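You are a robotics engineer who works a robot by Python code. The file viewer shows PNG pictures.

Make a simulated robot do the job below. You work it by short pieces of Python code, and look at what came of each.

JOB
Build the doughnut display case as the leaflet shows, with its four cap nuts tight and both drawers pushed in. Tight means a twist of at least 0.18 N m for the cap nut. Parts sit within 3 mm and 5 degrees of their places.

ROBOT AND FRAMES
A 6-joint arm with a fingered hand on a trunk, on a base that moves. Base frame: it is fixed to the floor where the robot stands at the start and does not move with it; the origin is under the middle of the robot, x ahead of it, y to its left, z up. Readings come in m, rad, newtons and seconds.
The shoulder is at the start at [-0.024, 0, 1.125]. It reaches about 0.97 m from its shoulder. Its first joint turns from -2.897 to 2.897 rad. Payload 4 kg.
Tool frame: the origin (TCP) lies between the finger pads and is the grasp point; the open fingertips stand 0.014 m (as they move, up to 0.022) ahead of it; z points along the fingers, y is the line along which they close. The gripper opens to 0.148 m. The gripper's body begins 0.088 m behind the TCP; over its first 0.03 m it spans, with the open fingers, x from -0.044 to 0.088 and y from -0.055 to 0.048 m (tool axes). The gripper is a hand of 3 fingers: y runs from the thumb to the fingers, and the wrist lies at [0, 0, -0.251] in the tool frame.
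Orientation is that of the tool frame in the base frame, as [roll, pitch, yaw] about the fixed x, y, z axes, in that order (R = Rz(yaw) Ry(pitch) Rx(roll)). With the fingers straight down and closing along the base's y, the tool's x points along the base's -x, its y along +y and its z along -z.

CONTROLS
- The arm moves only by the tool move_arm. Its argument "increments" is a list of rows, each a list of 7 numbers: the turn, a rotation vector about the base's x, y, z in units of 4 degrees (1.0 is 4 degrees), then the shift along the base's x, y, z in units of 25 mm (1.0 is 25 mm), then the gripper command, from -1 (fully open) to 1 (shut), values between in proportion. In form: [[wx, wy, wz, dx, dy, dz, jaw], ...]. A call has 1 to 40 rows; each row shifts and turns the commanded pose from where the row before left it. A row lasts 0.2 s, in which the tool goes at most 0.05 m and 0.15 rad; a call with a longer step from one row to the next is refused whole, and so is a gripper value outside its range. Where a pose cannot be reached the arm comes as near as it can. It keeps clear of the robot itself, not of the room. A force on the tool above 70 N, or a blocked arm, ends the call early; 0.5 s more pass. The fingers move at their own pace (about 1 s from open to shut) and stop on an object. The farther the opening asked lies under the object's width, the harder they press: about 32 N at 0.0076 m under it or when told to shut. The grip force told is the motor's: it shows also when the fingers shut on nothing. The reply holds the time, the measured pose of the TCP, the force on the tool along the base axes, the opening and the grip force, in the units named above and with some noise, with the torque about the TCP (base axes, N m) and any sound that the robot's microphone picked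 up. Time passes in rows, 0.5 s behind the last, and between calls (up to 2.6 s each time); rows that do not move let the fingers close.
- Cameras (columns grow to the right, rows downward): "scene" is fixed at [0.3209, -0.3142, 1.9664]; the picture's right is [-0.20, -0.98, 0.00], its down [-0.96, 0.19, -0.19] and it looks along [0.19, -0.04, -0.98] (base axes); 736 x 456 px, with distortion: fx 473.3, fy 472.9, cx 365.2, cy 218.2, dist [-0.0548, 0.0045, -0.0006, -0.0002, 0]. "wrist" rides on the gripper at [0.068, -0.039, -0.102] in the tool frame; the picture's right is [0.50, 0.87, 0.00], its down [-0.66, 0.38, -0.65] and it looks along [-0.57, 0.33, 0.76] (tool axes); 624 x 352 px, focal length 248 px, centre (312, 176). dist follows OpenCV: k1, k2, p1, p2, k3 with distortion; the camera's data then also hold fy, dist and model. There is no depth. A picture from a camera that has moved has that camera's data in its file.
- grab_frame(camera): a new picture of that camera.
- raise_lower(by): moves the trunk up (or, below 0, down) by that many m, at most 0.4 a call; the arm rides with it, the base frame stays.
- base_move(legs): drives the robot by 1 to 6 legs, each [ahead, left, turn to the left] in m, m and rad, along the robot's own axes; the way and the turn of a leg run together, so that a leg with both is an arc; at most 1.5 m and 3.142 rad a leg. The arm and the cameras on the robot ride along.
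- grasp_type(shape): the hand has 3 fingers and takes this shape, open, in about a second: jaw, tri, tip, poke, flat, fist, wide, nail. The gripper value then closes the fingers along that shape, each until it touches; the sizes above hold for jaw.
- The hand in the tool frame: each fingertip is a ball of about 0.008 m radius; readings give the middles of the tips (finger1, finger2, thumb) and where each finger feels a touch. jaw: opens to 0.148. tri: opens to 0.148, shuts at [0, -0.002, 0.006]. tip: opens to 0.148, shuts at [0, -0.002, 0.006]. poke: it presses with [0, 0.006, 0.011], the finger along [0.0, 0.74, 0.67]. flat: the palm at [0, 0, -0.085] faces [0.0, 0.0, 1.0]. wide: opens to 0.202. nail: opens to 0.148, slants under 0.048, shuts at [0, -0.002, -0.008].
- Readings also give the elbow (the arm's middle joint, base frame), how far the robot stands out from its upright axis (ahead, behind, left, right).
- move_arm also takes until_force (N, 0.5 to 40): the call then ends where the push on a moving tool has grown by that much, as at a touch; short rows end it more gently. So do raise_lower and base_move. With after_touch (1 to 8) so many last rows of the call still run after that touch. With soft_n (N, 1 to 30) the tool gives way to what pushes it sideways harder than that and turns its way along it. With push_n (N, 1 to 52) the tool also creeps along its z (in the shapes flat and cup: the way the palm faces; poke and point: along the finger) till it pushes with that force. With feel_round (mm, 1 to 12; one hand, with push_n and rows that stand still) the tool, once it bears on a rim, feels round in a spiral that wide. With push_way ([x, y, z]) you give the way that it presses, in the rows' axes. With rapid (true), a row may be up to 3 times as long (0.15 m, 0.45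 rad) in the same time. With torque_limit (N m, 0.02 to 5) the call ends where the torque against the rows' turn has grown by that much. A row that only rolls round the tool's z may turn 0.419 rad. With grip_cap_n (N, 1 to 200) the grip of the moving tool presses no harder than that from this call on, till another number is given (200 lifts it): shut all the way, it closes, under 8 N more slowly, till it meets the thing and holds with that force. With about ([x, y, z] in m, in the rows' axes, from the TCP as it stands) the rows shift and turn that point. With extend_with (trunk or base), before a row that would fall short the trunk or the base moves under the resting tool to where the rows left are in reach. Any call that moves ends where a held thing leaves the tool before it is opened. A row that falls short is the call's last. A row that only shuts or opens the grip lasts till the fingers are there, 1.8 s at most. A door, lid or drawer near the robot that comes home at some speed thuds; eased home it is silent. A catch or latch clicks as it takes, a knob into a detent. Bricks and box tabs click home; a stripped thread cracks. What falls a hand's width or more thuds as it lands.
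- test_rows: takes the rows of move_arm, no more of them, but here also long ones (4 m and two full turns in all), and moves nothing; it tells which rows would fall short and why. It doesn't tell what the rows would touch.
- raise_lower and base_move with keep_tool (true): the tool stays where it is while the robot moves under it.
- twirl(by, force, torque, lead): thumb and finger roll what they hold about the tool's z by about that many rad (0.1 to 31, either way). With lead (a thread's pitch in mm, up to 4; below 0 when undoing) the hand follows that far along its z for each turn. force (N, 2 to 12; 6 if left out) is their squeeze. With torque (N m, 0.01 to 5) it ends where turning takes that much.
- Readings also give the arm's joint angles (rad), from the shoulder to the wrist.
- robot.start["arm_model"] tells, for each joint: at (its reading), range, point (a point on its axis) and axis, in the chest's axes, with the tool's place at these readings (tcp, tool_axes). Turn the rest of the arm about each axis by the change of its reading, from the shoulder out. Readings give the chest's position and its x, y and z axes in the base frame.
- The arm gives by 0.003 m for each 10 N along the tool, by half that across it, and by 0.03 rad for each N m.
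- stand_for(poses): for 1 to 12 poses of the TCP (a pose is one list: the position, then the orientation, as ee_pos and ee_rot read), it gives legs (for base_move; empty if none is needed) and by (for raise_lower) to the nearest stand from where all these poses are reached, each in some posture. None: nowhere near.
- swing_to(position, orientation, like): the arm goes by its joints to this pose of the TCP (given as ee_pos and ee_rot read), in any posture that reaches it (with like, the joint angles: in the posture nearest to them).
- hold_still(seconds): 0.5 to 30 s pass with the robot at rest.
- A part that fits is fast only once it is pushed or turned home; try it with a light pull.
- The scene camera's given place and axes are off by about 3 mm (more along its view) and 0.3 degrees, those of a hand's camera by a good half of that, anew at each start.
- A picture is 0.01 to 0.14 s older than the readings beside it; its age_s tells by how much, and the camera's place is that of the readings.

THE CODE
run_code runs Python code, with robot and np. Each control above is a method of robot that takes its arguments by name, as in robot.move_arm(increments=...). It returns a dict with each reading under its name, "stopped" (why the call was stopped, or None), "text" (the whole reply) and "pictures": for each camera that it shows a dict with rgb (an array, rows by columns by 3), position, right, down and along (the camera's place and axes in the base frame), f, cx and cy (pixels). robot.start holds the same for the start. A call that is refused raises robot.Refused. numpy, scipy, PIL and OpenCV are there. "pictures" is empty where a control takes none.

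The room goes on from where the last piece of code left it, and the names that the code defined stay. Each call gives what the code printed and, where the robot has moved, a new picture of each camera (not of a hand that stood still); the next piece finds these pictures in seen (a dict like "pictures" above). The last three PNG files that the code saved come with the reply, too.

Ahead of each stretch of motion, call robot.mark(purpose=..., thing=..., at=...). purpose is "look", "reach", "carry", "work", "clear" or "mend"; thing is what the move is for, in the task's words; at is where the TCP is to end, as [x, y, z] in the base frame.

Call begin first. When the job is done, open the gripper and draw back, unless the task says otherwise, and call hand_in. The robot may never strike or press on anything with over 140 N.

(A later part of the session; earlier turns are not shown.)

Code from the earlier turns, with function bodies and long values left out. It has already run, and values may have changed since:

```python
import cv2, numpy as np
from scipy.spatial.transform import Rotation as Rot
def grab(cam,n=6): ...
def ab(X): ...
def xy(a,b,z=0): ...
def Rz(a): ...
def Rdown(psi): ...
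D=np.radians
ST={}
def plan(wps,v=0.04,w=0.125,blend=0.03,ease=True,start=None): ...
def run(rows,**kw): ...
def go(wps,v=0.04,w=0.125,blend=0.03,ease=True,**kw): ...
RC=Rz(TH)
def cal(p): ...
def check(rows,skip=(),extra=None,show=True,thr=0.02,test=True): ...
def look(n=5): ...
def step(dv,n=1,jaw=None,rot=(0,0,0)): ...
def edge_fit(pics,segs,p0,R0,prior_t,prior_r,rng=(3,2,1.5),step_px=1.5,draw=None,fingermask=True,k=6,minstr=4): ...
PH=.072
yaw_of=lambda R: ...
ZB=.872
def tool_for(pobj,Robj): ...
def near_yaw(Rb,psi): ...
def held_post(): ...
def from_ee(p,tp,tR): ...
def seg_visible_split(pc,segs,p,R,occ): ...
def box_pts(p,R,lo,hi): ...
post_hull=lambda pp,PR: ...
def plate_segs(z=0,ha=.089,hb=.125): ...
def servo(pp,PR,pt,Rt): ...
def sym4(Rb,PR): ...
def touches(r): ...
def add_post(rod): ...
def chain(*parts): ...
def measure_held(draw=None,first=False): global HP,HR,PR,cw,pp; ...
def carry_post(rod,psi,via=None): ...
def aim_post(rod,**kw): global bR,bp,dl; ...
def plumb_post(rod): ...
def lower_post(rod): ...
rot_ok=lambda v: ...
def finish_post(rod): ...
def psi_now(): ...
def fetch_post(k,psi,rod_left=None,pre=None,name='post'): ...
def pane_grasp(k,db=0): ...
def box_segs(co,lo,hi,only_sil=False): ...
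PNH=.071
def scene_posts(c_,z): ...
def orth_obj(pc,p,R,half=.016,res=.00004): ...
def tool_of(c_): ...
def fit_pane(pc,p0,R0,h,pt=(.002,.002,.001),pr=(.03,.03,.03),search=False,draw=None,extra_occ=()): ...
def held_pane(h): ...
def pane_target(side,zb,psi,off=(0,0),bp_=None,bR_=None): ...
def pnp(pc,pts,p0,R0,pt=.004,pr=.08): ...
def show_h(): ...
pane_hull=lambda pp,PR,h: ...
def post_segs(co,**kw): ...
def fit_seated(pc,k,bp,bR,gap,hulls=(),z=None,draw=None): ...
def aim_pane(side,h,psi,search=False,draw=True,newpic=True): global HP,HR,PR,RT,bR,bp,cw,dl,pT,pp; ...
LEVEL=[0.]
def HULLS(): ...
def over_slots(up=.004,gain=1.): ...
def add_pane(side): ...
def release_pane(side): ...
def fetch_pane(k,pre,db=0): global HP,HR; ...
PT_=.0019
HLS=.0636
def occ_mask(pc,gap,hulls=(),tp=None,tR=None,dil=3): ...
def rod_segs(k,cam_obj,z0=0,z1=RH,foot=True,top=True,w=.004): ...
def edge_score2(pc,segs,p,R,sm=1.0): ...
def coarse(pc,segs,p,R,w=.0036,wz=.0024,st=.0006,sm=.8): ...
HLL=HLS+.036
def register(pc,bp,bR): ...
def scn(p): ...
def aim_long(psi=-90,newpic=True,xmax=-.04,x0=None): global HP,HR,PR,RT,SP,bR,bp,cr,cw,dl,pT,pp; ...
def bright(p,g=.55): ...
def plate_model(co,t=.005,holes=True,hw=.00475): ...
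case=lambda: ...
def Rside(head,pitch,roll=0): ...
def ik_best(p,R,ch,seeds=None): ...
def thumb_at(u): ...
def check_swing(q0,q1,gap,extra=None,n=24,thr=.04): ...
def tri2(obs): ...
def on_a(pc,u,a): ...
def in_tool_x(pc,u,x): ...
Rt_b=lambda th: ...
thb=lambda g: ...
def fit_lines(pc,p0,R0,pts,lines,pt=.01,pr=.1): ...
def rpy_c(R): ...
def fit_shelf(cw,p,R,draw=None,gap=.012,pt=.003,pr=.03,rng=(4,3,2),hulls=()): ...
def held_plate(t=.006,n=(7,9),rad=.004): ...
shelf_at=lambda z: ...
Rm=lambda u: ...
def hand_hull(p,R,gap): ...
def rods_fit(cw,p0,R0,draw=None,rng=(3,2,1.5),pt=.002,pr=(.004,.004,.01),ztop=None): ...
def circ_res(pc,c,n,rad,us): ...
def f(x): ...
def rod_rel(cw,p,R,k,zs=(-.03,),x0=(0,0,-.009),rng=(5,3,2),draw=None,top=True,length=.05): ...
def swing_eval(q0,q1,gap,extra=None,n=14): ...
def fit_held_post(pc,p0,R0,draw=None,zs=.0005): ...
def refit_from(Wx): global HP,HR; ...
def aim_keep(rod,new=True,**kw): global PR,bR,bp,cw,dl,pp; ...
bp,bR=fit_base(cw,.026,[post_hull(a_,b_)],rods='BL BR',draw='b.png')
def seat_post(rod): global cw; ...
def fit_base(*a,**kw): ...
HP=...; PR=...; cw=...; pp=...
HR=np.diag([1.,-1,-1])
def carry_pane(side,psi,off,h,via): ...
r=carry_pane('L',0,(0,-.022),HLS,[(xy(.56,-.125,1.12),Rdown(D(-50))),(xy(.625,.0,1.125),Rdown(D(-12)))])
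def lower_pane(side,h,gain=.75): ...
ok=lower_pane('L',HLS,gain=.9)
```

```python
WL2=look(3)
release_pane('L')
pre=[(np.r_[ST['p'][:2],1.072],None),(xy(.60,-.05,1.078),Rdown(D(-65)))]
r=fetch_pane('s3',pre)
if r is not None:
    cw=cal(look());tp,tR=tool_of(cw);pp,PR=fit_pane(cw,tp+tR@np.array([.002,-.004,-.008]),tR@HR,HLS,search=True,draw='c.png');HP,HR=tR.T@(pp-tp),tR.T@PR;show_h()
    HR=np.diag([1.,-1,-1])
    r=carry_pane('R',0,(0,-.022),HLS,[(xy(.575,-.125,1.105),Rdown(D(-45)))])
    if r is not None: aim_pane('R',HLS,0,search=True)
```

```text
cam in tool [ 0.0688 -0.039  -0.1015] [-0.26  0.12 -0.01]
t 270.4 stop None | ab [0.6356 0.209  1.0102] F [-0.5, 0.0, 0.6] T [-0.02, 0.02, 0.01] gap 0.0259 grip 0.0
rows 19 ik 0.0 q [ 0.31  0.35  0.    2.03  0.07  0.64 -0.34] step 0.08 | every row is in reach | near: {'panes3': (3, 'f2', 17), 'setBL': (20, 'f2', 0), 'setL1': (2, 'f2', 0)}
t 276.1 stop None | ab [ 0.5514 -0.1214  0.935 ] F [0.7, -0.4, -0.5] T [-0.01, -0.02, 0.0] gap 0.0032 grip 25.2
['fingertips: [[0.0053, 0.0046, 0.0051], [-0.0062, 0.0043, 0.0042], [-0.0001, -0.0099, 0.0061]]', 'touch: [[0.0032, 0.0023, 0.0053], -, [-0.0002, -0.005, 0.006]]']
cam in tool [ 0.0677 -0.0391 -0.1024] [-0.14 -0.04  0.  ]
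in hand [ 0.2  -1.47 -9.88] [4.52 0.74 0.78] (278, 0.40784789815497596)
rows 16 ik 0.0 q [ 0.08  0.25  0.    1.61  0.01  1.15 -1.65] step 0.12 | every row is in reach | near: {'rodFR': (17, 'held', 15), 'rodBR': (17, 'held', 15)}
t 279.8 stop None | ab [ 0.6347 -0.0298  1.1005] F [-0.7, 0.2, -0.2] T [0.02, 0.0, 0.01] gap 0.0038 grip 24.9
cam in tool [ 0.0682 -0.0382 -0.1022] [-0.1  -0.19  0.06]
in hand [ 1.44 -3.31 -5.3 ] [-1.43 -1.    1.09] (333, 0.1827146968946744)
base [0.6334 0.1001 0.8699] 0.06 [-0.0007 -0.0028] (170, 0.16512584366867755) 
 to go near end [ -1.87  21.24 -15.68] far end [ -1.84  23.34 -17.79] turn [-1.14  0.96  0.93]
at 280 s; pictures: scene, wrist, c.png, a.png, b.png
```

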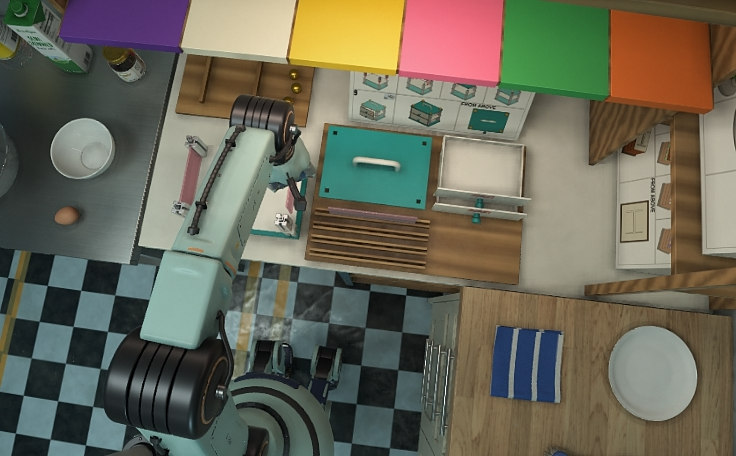

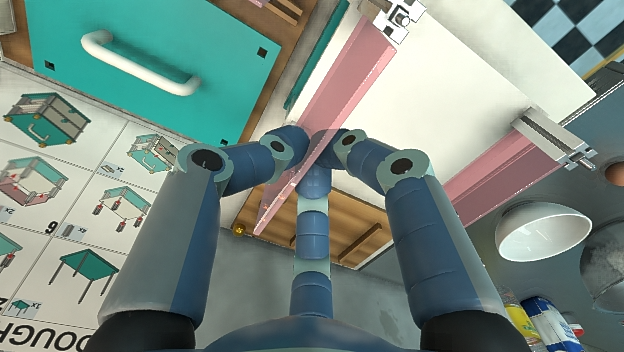

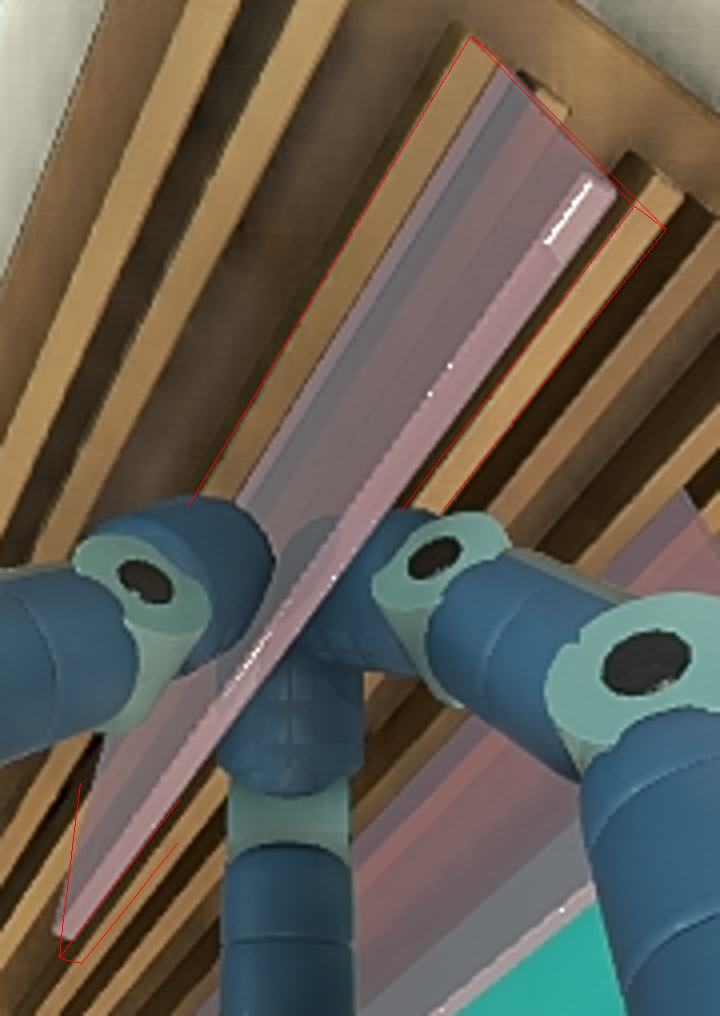

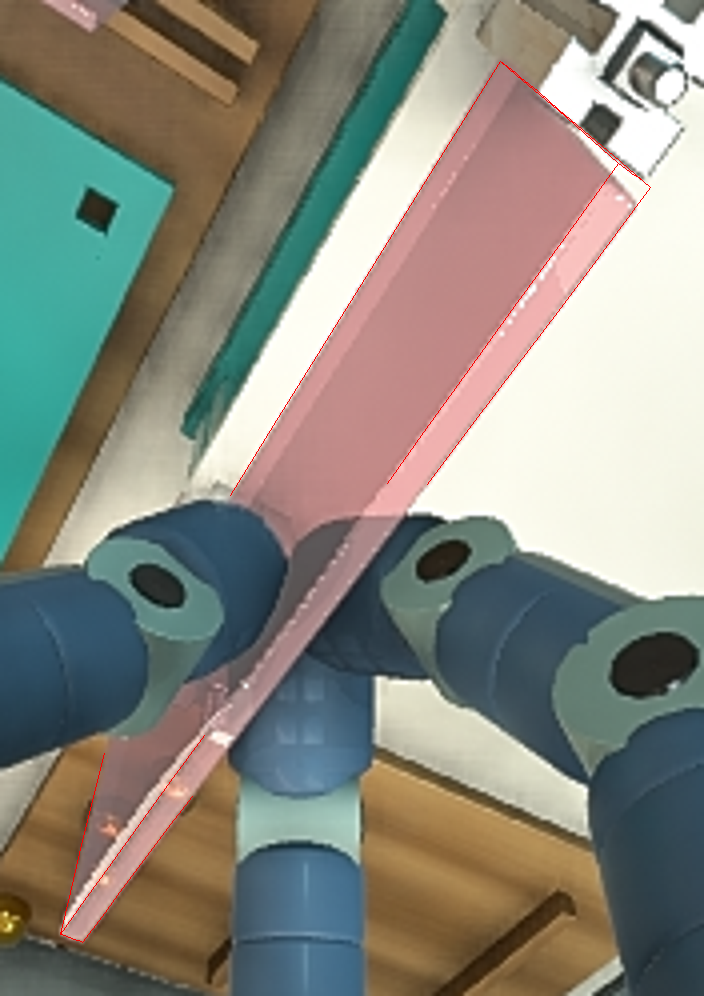

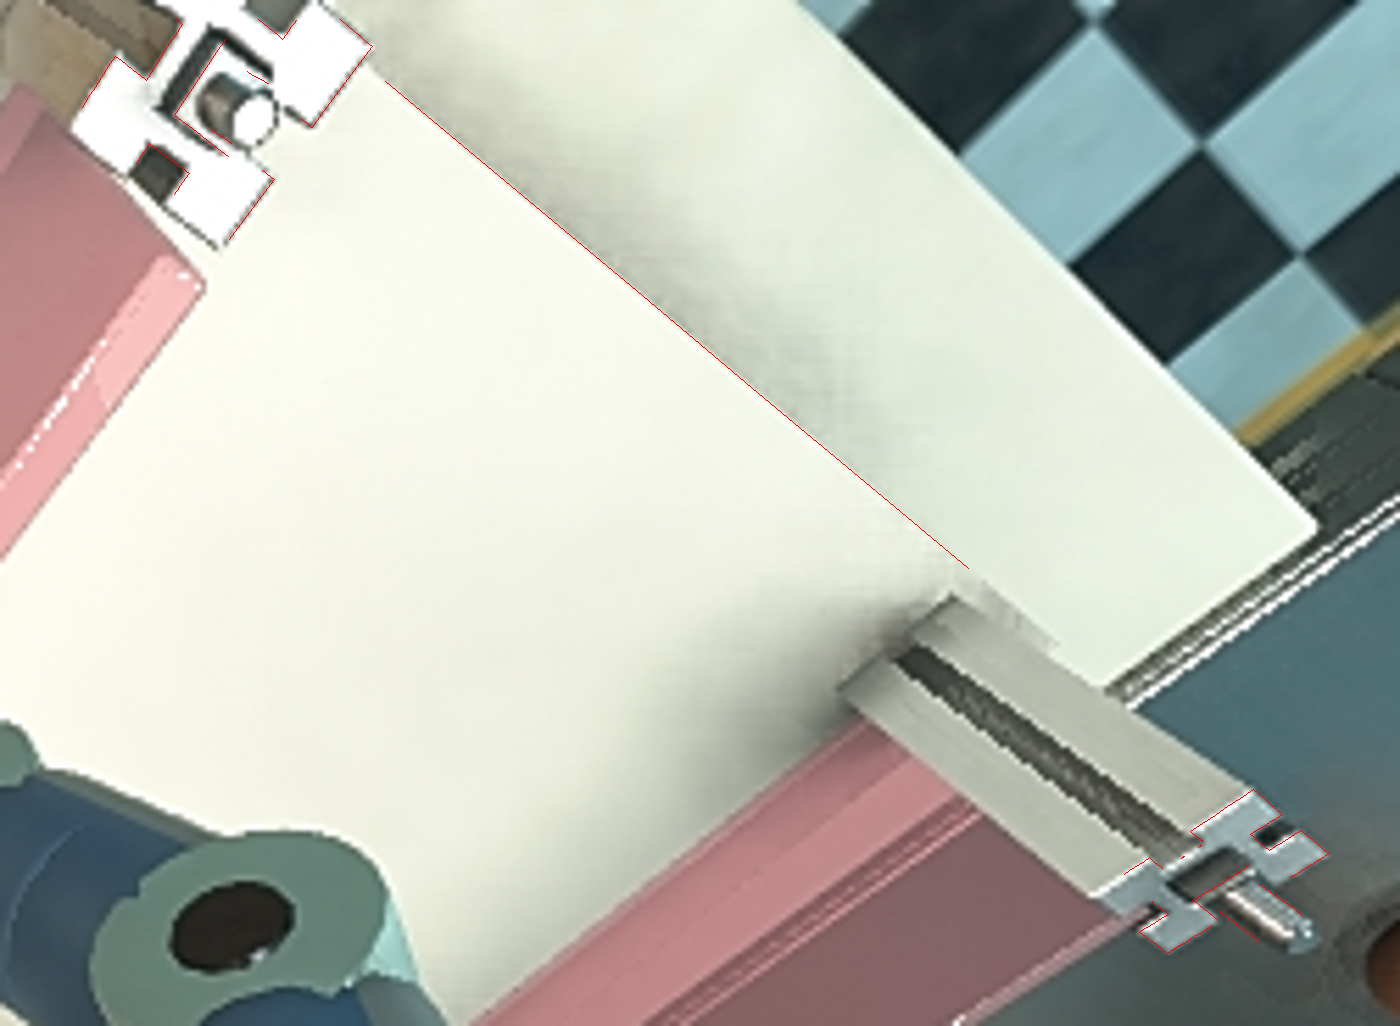

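```python
def pinkpic(pc):
    q=dict(pc);g=pc['rgbf'];k_=np.clip((g[...,0]+g[...,2])/2-g[...,1],-5,40)*4;q['rgbf']=np.stack([k_]*3,-1);return q
def refit_pane(h,pc=None):
    global HP,HR,pp,PR
    pc=cw if pc is None else pc;tp,tR=tool_of(pc);p,R=tp+tR@HP,tR@HR;occ=occ_mask(pc,.004,dil=1)
    sg=seg_visible_split(pc,box_segs(R.T@(pc['position']-p),(-h,-PT_,-PNH),(h,PT_,0),only_sil=True),p,R,occ)
    p,R=edge_fit([pinkpic(pc)],sg,p,R,.003,.04,rng=(6,4,2),fingermask=False)
    sg=seg_visible_split(pc,box_segs(R.T@(pc['position']-p),(-h,-PT_,-PNH),(h,PT_,0)),p,R,occ)
    pp,PR=edge_fit([pc],sg,p,R,.001,.02,rng=(1.2,1.0),fingermask=False,draw='a.png',k=4);HP,HR=tR.T@(pp-tp),tR.T@PR;show_h()
def pane_offsets(side,h,psi):
    global pT,RT,dl,pp,PR
    tp,tR=tool_of(cw);pp,PR=tp+tR@HP,tR@HR
    pT,RT=pane_target(side,LEVEL[0]+PH,psi,(0,0),bp,bR)
    e=[((pT+RT@[sx*h,0,-PNH])-(pp+PR@[sx*h,0,-PNH]))@RC*1e3 for sx in(1,-1)];dl=(pT-RT[:,2]*PNH)-(pp-PR[:,2]*PNH)
    print(' to go near end',e[0].round(2),'far end',e[1].round(2),'turn',np.degrees(Rot.from_matrix(RT@PR.T).as_rotvec()@RC).round(2))
refit_pane(HLS);pane_offsets('R',HLS,0)
```

```text
in hand [-0.02 -3.73 -6.3 ] [-1.65  0.71  0.5 ] (312, 0.10013744247815635)
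 to go near end [ -1.2   22.06 -18.59] far end [ -1.23  22.8  -16.9 ] turn [-1.36 -0.74  0.35]
at 280 s; pictures: a.png
```

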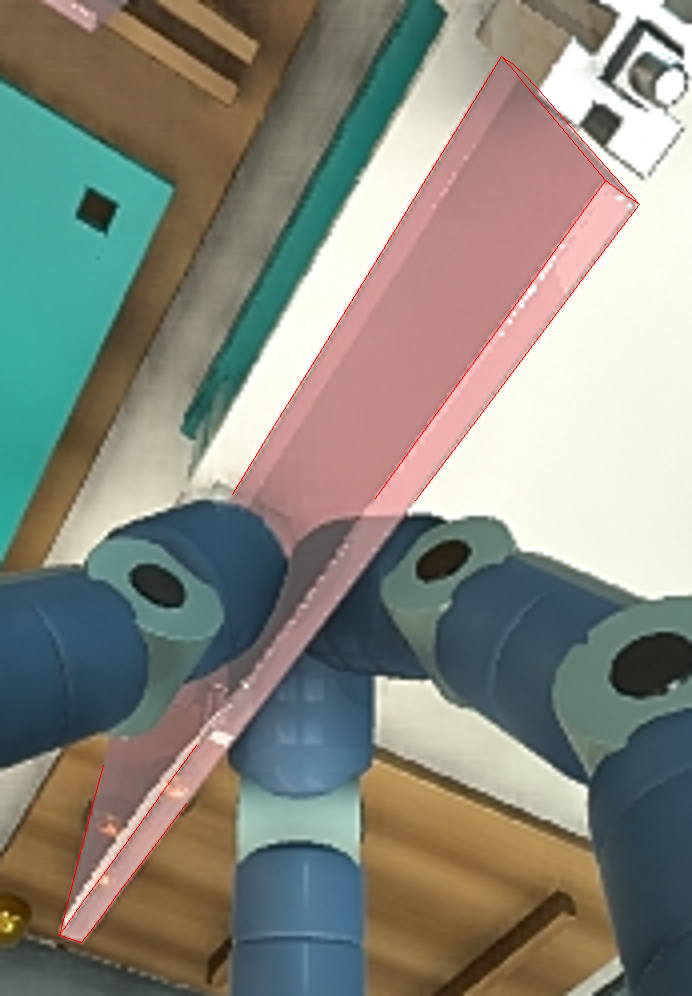

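```python
RT=Rz(D(.2))@RT
over_slots(up=.005)
cw=cal(look());refit_pane(HLS)
bp,bR=fit_base(cw,.004,[pane_hull(pp,PR,HLS)]+HULLS(),draw='b.png');print('base',ab(bp),round(yaw_of(bR),2),(bR[:,2]@RC)[:2],edge_fit.info)
pane_offsets('R',HLS,0)
o_=fit_seated(cw,'FR',bp,bR,.004,[pane_hull(pp,PR,HLS)],draw='c.png')
```

```text
t 280.8 stop None | ab [ 0.6337 -0.0058  1.0884] F [0.1, 0.2, -0.2] T [-0.01, 0.0, 0.01] gap 0.0038 grip 25.2
cam in tool [ 0.0681 -0.0378 -0.1016] [-0.15 -0.02  0.  ]
in hand [-0.05 -3.71 -6.2 ] [-1.64  0.63  0.56] (311, 0.08035597997283533)
base [0.6337 0.0999 0.8702] 0.05 [-0.0031 -0.0027] (139, 0.20287659691598925)
 to go near end [-1.22 -0.73 -4.84] far end [-1.24 -1.87 -4.58] turn [-0.15 -0.1  -0.51]
FR post off [ 0.15 -0.28 -0.04] yaw -1.9 (28, 0.20601940765579602)
at 281 s; pictures: scene, wrist, a.png, b.png, c.png
```

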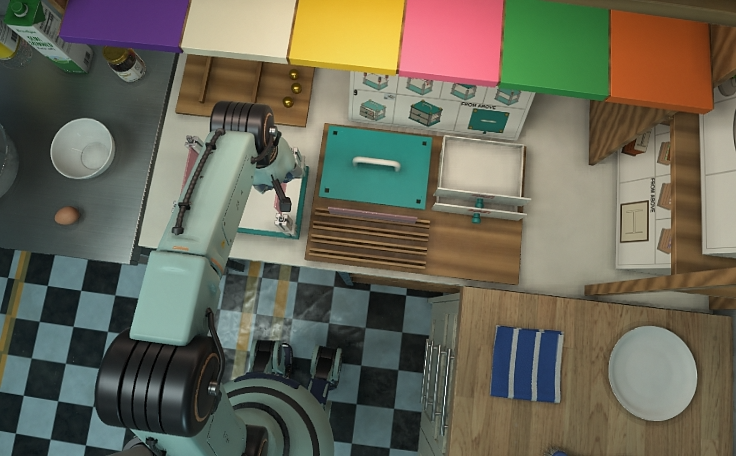

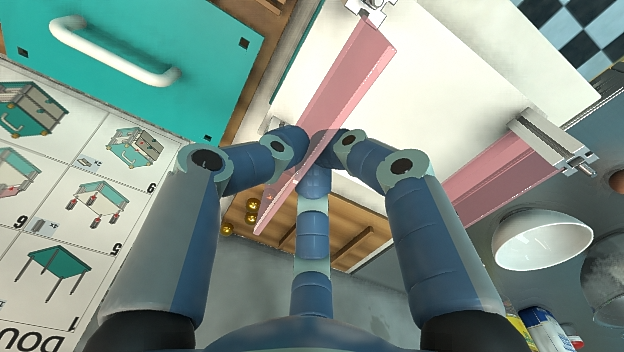

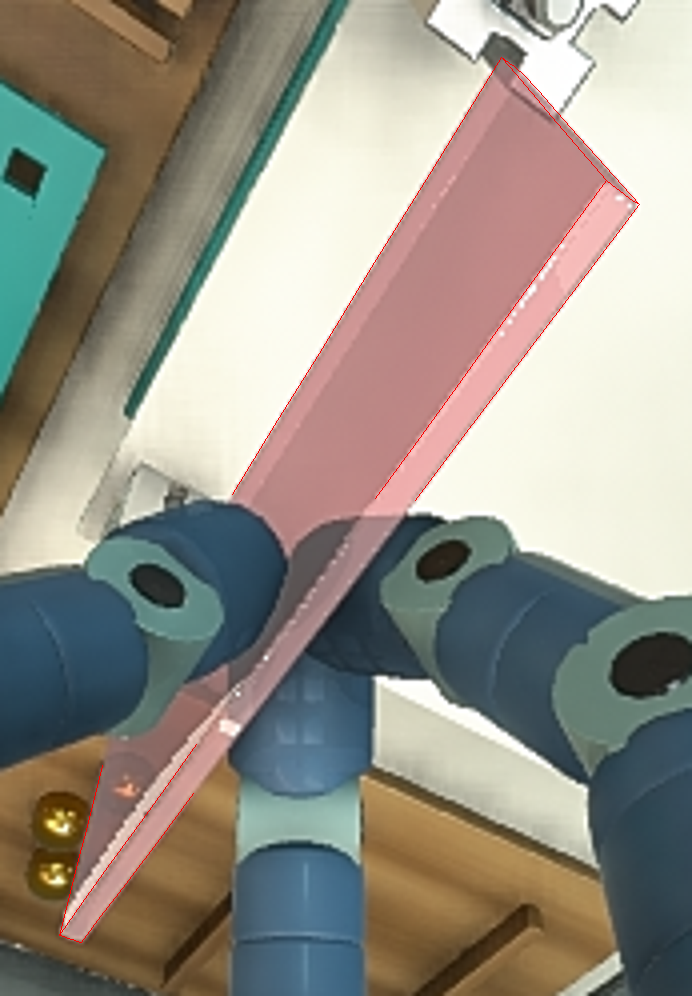

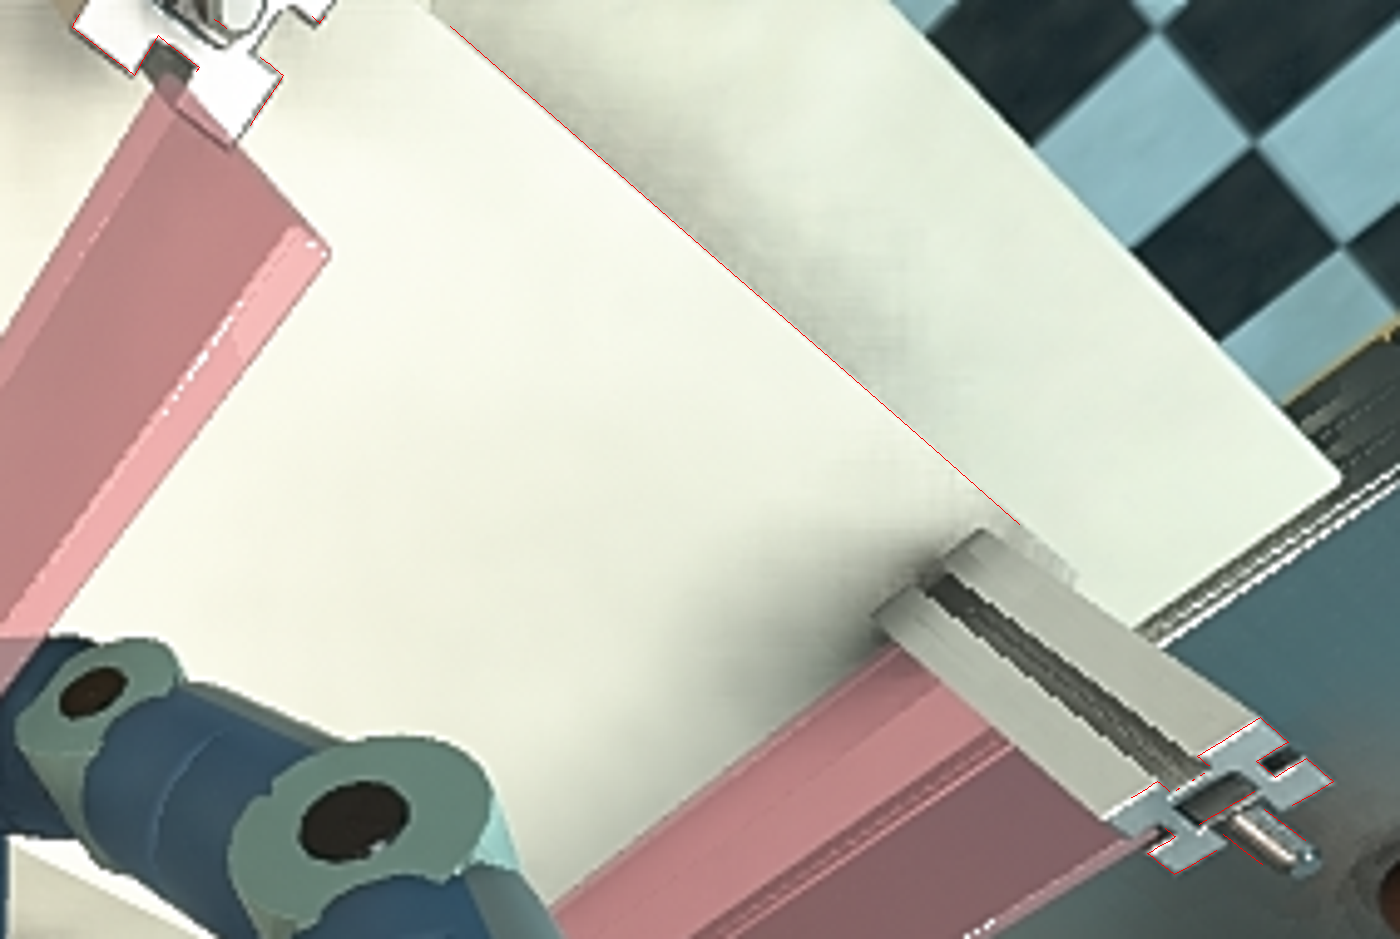

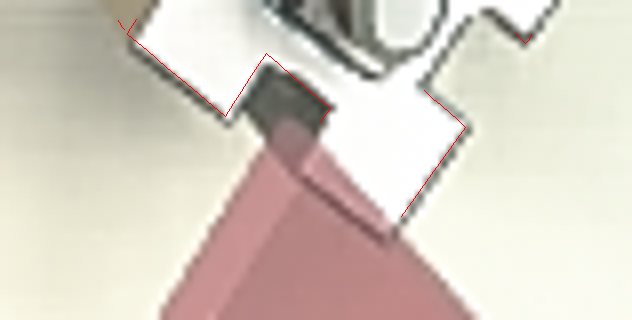

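```python
RT=Rz(D(.1))@RT;dl=dl+xy(0,.0001,0)
ok=lower_pane('R',HLS,gain=.85);print(ok)
```

```text
t 282.9 stop None | ab [ 0.6311 -0.0068  1.0737] F [-1.3, -0.1, -0.3] T [0.03, 0.01, 0.02] gap 0.0038 grip 25.1
cam in tool [ 0.0667 -0.0389 -0.1011] [-0.13  0.05 -0.04]
turned in hand [-0.28  0.09 -0.2 ] moved [ 0.6 -0.3 -0.6] (303, 0.10103858293803439) top [ 0.6325 -0.0098  1.08  ]
t 284.6 stop None | ab [ 0.6323 -0.0073  1.0168] F [-0.5, 0.2, 0.0] T [0.02, 0.0, 0.02] gap 0.0038 grip 25.4
t 286.0 stop stopped in row 4: the force on the tool changed by as much as was asked; the commanded pose now lies on the row's line, as far along as the tool got | ab [ 0.6323 -0.007   1.013 ] F [0.3, 0.5, 0.7] T [0.02, -0.01, 0.01] gap 0.004 grip 25.5
True
at 286 s; pictures: scene, wrist, a.png
```

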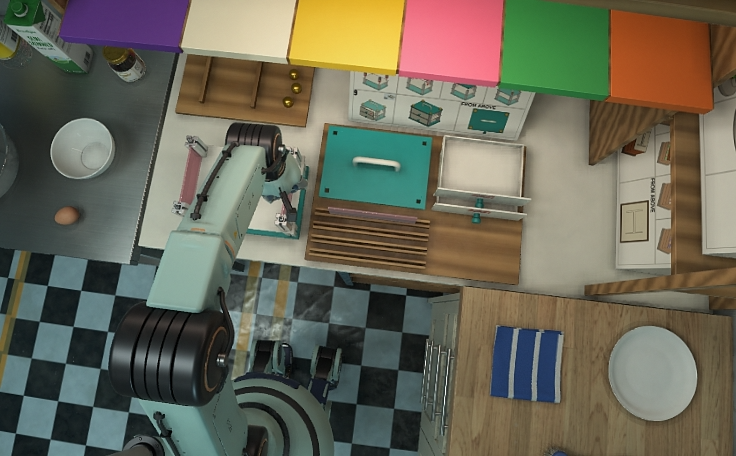

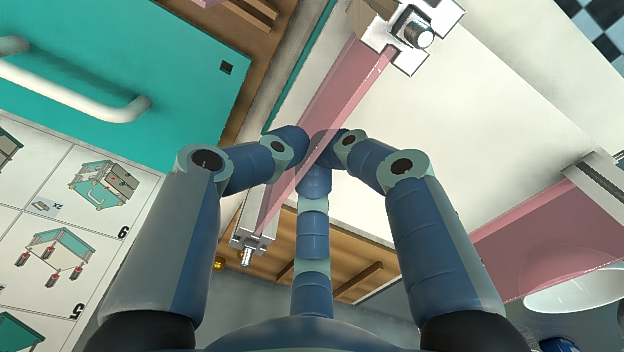

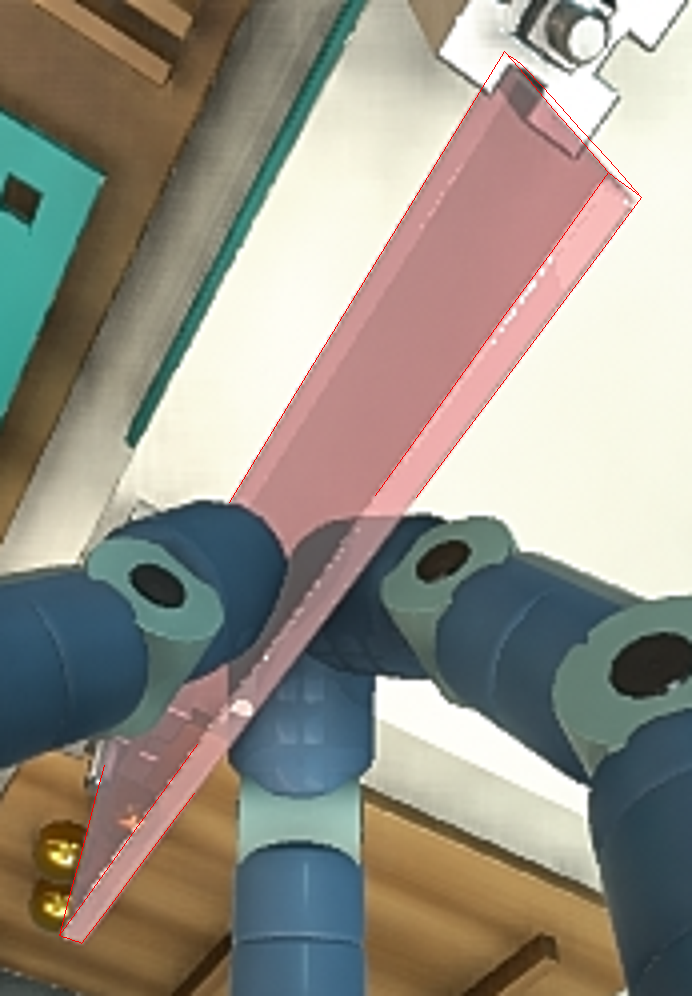

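```python
WR2=look(3)
release_pane('R')
pre=[(np.r_[ST['p'][:2],1.062],None),(xy(.622,-.12,1.05),Rdown(D(-60)))]
r=fetch_pane('L2',pre)
if r is not None:
    WG=look();HP=np.array([0,-.004,-.007]);HR=np.diag([1.,-1,-1])
    r=carry_pane('B',-90,(-.022,0),HLL,[(xy(.63,-.17,1.115),None),(xy(.675,-.02,1.118),None)])
    if r is not None:
        cw=cal(look());SP=grab('scene',10);refit_pane(HLL)
```

```text
cam in tool [ 0.0688 -0.0381 -0.1022] [-0.13  0.16  0.05]
t 287.0 stop None | ab [ 0.6323 -0.0071  1.0129] F [0.1, 0.6, -0.3] T [0.02, 0.01, 0.0] gap 0.0251 grip 0.0
rows 18 ik 0.0 q [ 0.4   0.52  0.    1.72  0.07  0.78 -0.43] step 0.1 | every row is in reach | near: {'paneL2': (3, 'f1', 16), 'setR1': (2, 'f1', 0)}
t 292.2 stop None | ab [ 0.6176 -0.1914  0.9338] F [-0.6, -0.3, 0.5] T [0.0, -0.01, 0.01] gap 0.0058 grip 25.2
['fingertips: [[0.0044, 0.0048, 0.0045], [-0.0069, 0.0047, 0.0045], [0.0, -0.0101, 0.0048]]', 'touch: [[0.0037, 0.0014, 0.0052], [-0.0052, 0.0016, 0.0033], [-0.0002, -0.0048, 0.0061]]']
cam in tool [ 0.0663 -0.0406 -0.1015] [-0.2   0.07 -0.16]
rows 15 ik 0.0 q [-0.17  0.41  0.    1.34 -0.02  1.26  0.18] step 0.08 | every row is in reach | near: {'counter': (18, 'held', 0), 'rodBL': (17, 'held', 14), 'rodBR': (16, 'held', 14)}
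t 295.6 stop None | ab [0.6859 0.099  1.1033] F [0.5, -0.3, -0.4] T [-0.03, 0.03, 0.0] gap 0.0058 grip 24.4
cam in tool [ 0.0689 -0.0393 -0.103 ] [-0.15  0.06 -0.06]
in hand [ 2.45 -4.05 -9.11] [-1.26 -0.38 -0.02] (324, 0.09700539507367859)
at 296 s; pictures: scene, wrist, a.png
```

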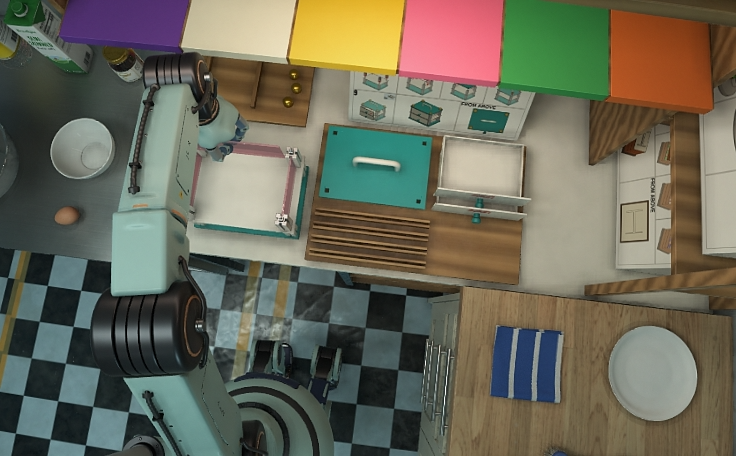

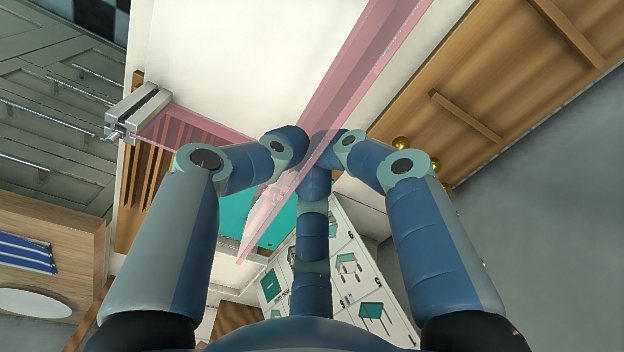

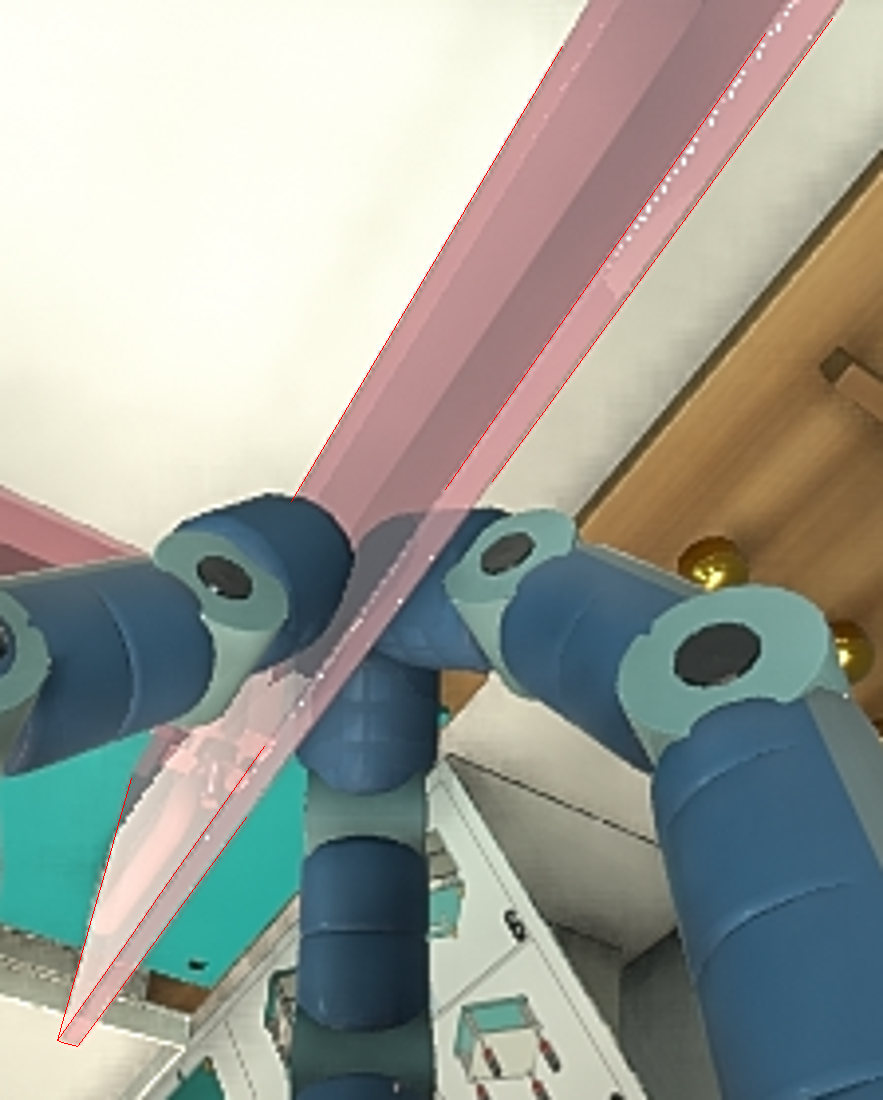

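```python
aim_long(newpic=False,x0=[-.002,-.001,0.0])
```

```text
base [0.6322 0.0998 0.872 ] 0.36 [ 0.0008 -0.0001] (92, 0.2156612548546896)
-0.002 [ 1.1 -3.8 -8.5] [-1.18 -0.29 -0.05] (322, 0.10184644616877819) scene end px [277.62 146.05 284.22 157.92]
-0.001 [ 2.  -3.9 -8.7] [-1.2  -0.45  0.01] (321, 0.10246420229796382) scene end px [277.1  146.   283.84 157.89]
0.0 [ 2.7 -4.  -8.9] [-1.22 -0.56  0.05] (325, 0.10337745090250897) scene end px [276.64 145.96 283.48 157.85]
in hand [ 2.74 -3.98 -8.91] [-1.22 -0.56  0.05] (325, 0.10337745090250897)
 to go near end [ 20.48  -0.32 -19.74] far end [ 20.32  -0.36 -23.26] turn [ 1.01  1.39 -0.06]
at 296 s; pictures: b.png, a.png
```

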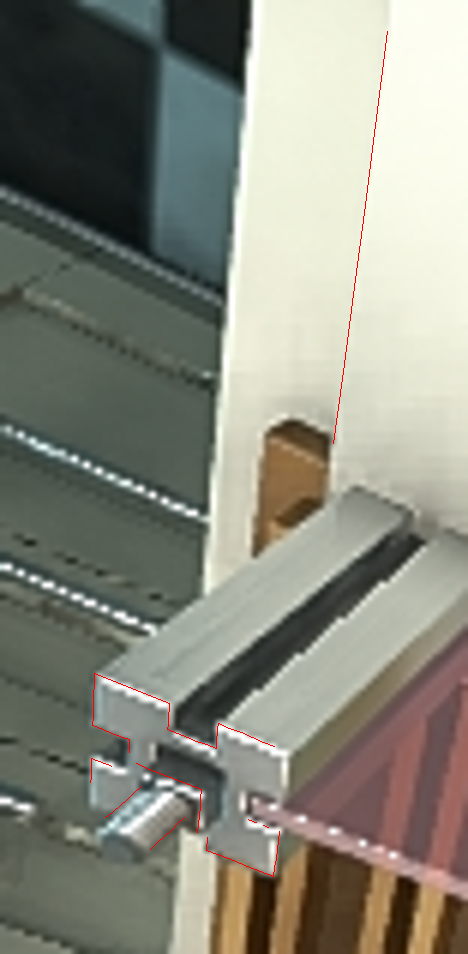

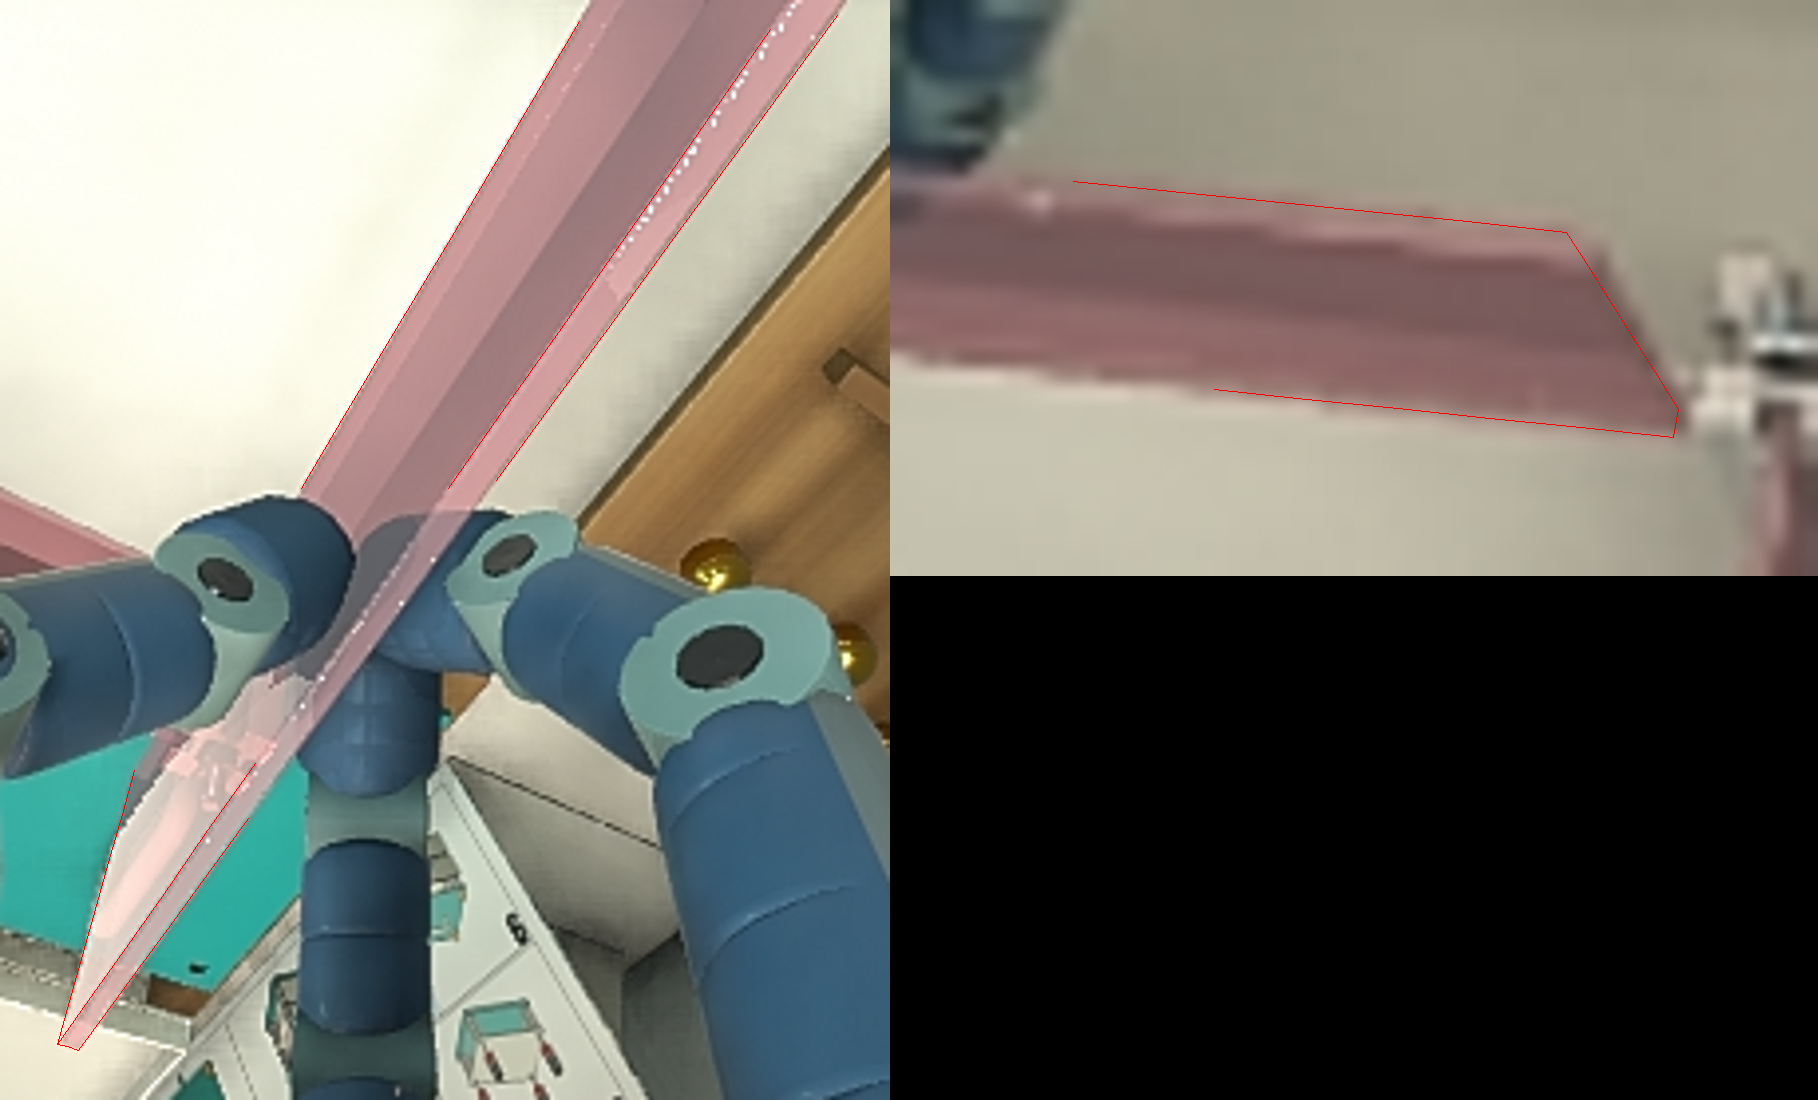

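```python
aim_long(newpic=False,x0=[-.0022])
over_slots(up=.005)
aim_long(x0=[0.])
```

```text
base [0.6322 0.0998 0.872 ] 0.36 [ 0.0008 -0.0001] (92, 0.2156612548546896)
-0.0022 [ 1.2 -3.9 -8.6] [-1.2  -0.28 -0.06] (323, 0.10750482793810545) scene end px [277.56 146.04 284.17 157.91]
in hand [ 1.17 -3.86 -8.61] [-1.2  -0.28 -0.06] (323, 0.10750482793810545)
 to go near end [ 20.56   0.91 -19.94] far end [ 20.03   0.87 -22.48] turn [ 0.73  1.37 -0.16]
t 296.6 stop None | ab [0.7085 0.099  1.0866] F [1.0, 0.0, -1.0] T [0.0, 0.03, -0.02] gap 0.0058 grip 24.9
cam in tool [ 0.0673 -0.041  -0.1036] [-0.12  0.08  0.02]
base [0.6314 0.0999 0.8732] 0.36 [ 0.0011 -0.0006] (105, 0.16726740120224695)
0.0 [ 1.9 -4.  -9. ] [-1.28 -0.26 -0.07] (335, 0.10677017072634776) scene end px [281.4  138.64 287.07 151.25]
in hand [ 1.91 -4.02 -9.03] [-1.28 -0.26 -0.07] (335, 0.10677017072634776)
 to go near end [-0.03  0.83 -4.5 ] far end [-0.48  0.79 -4.47] turn [ 0.01  0.41 -0.13]
at 297 s; pictures: scene, wrist, b.png, a.png
```

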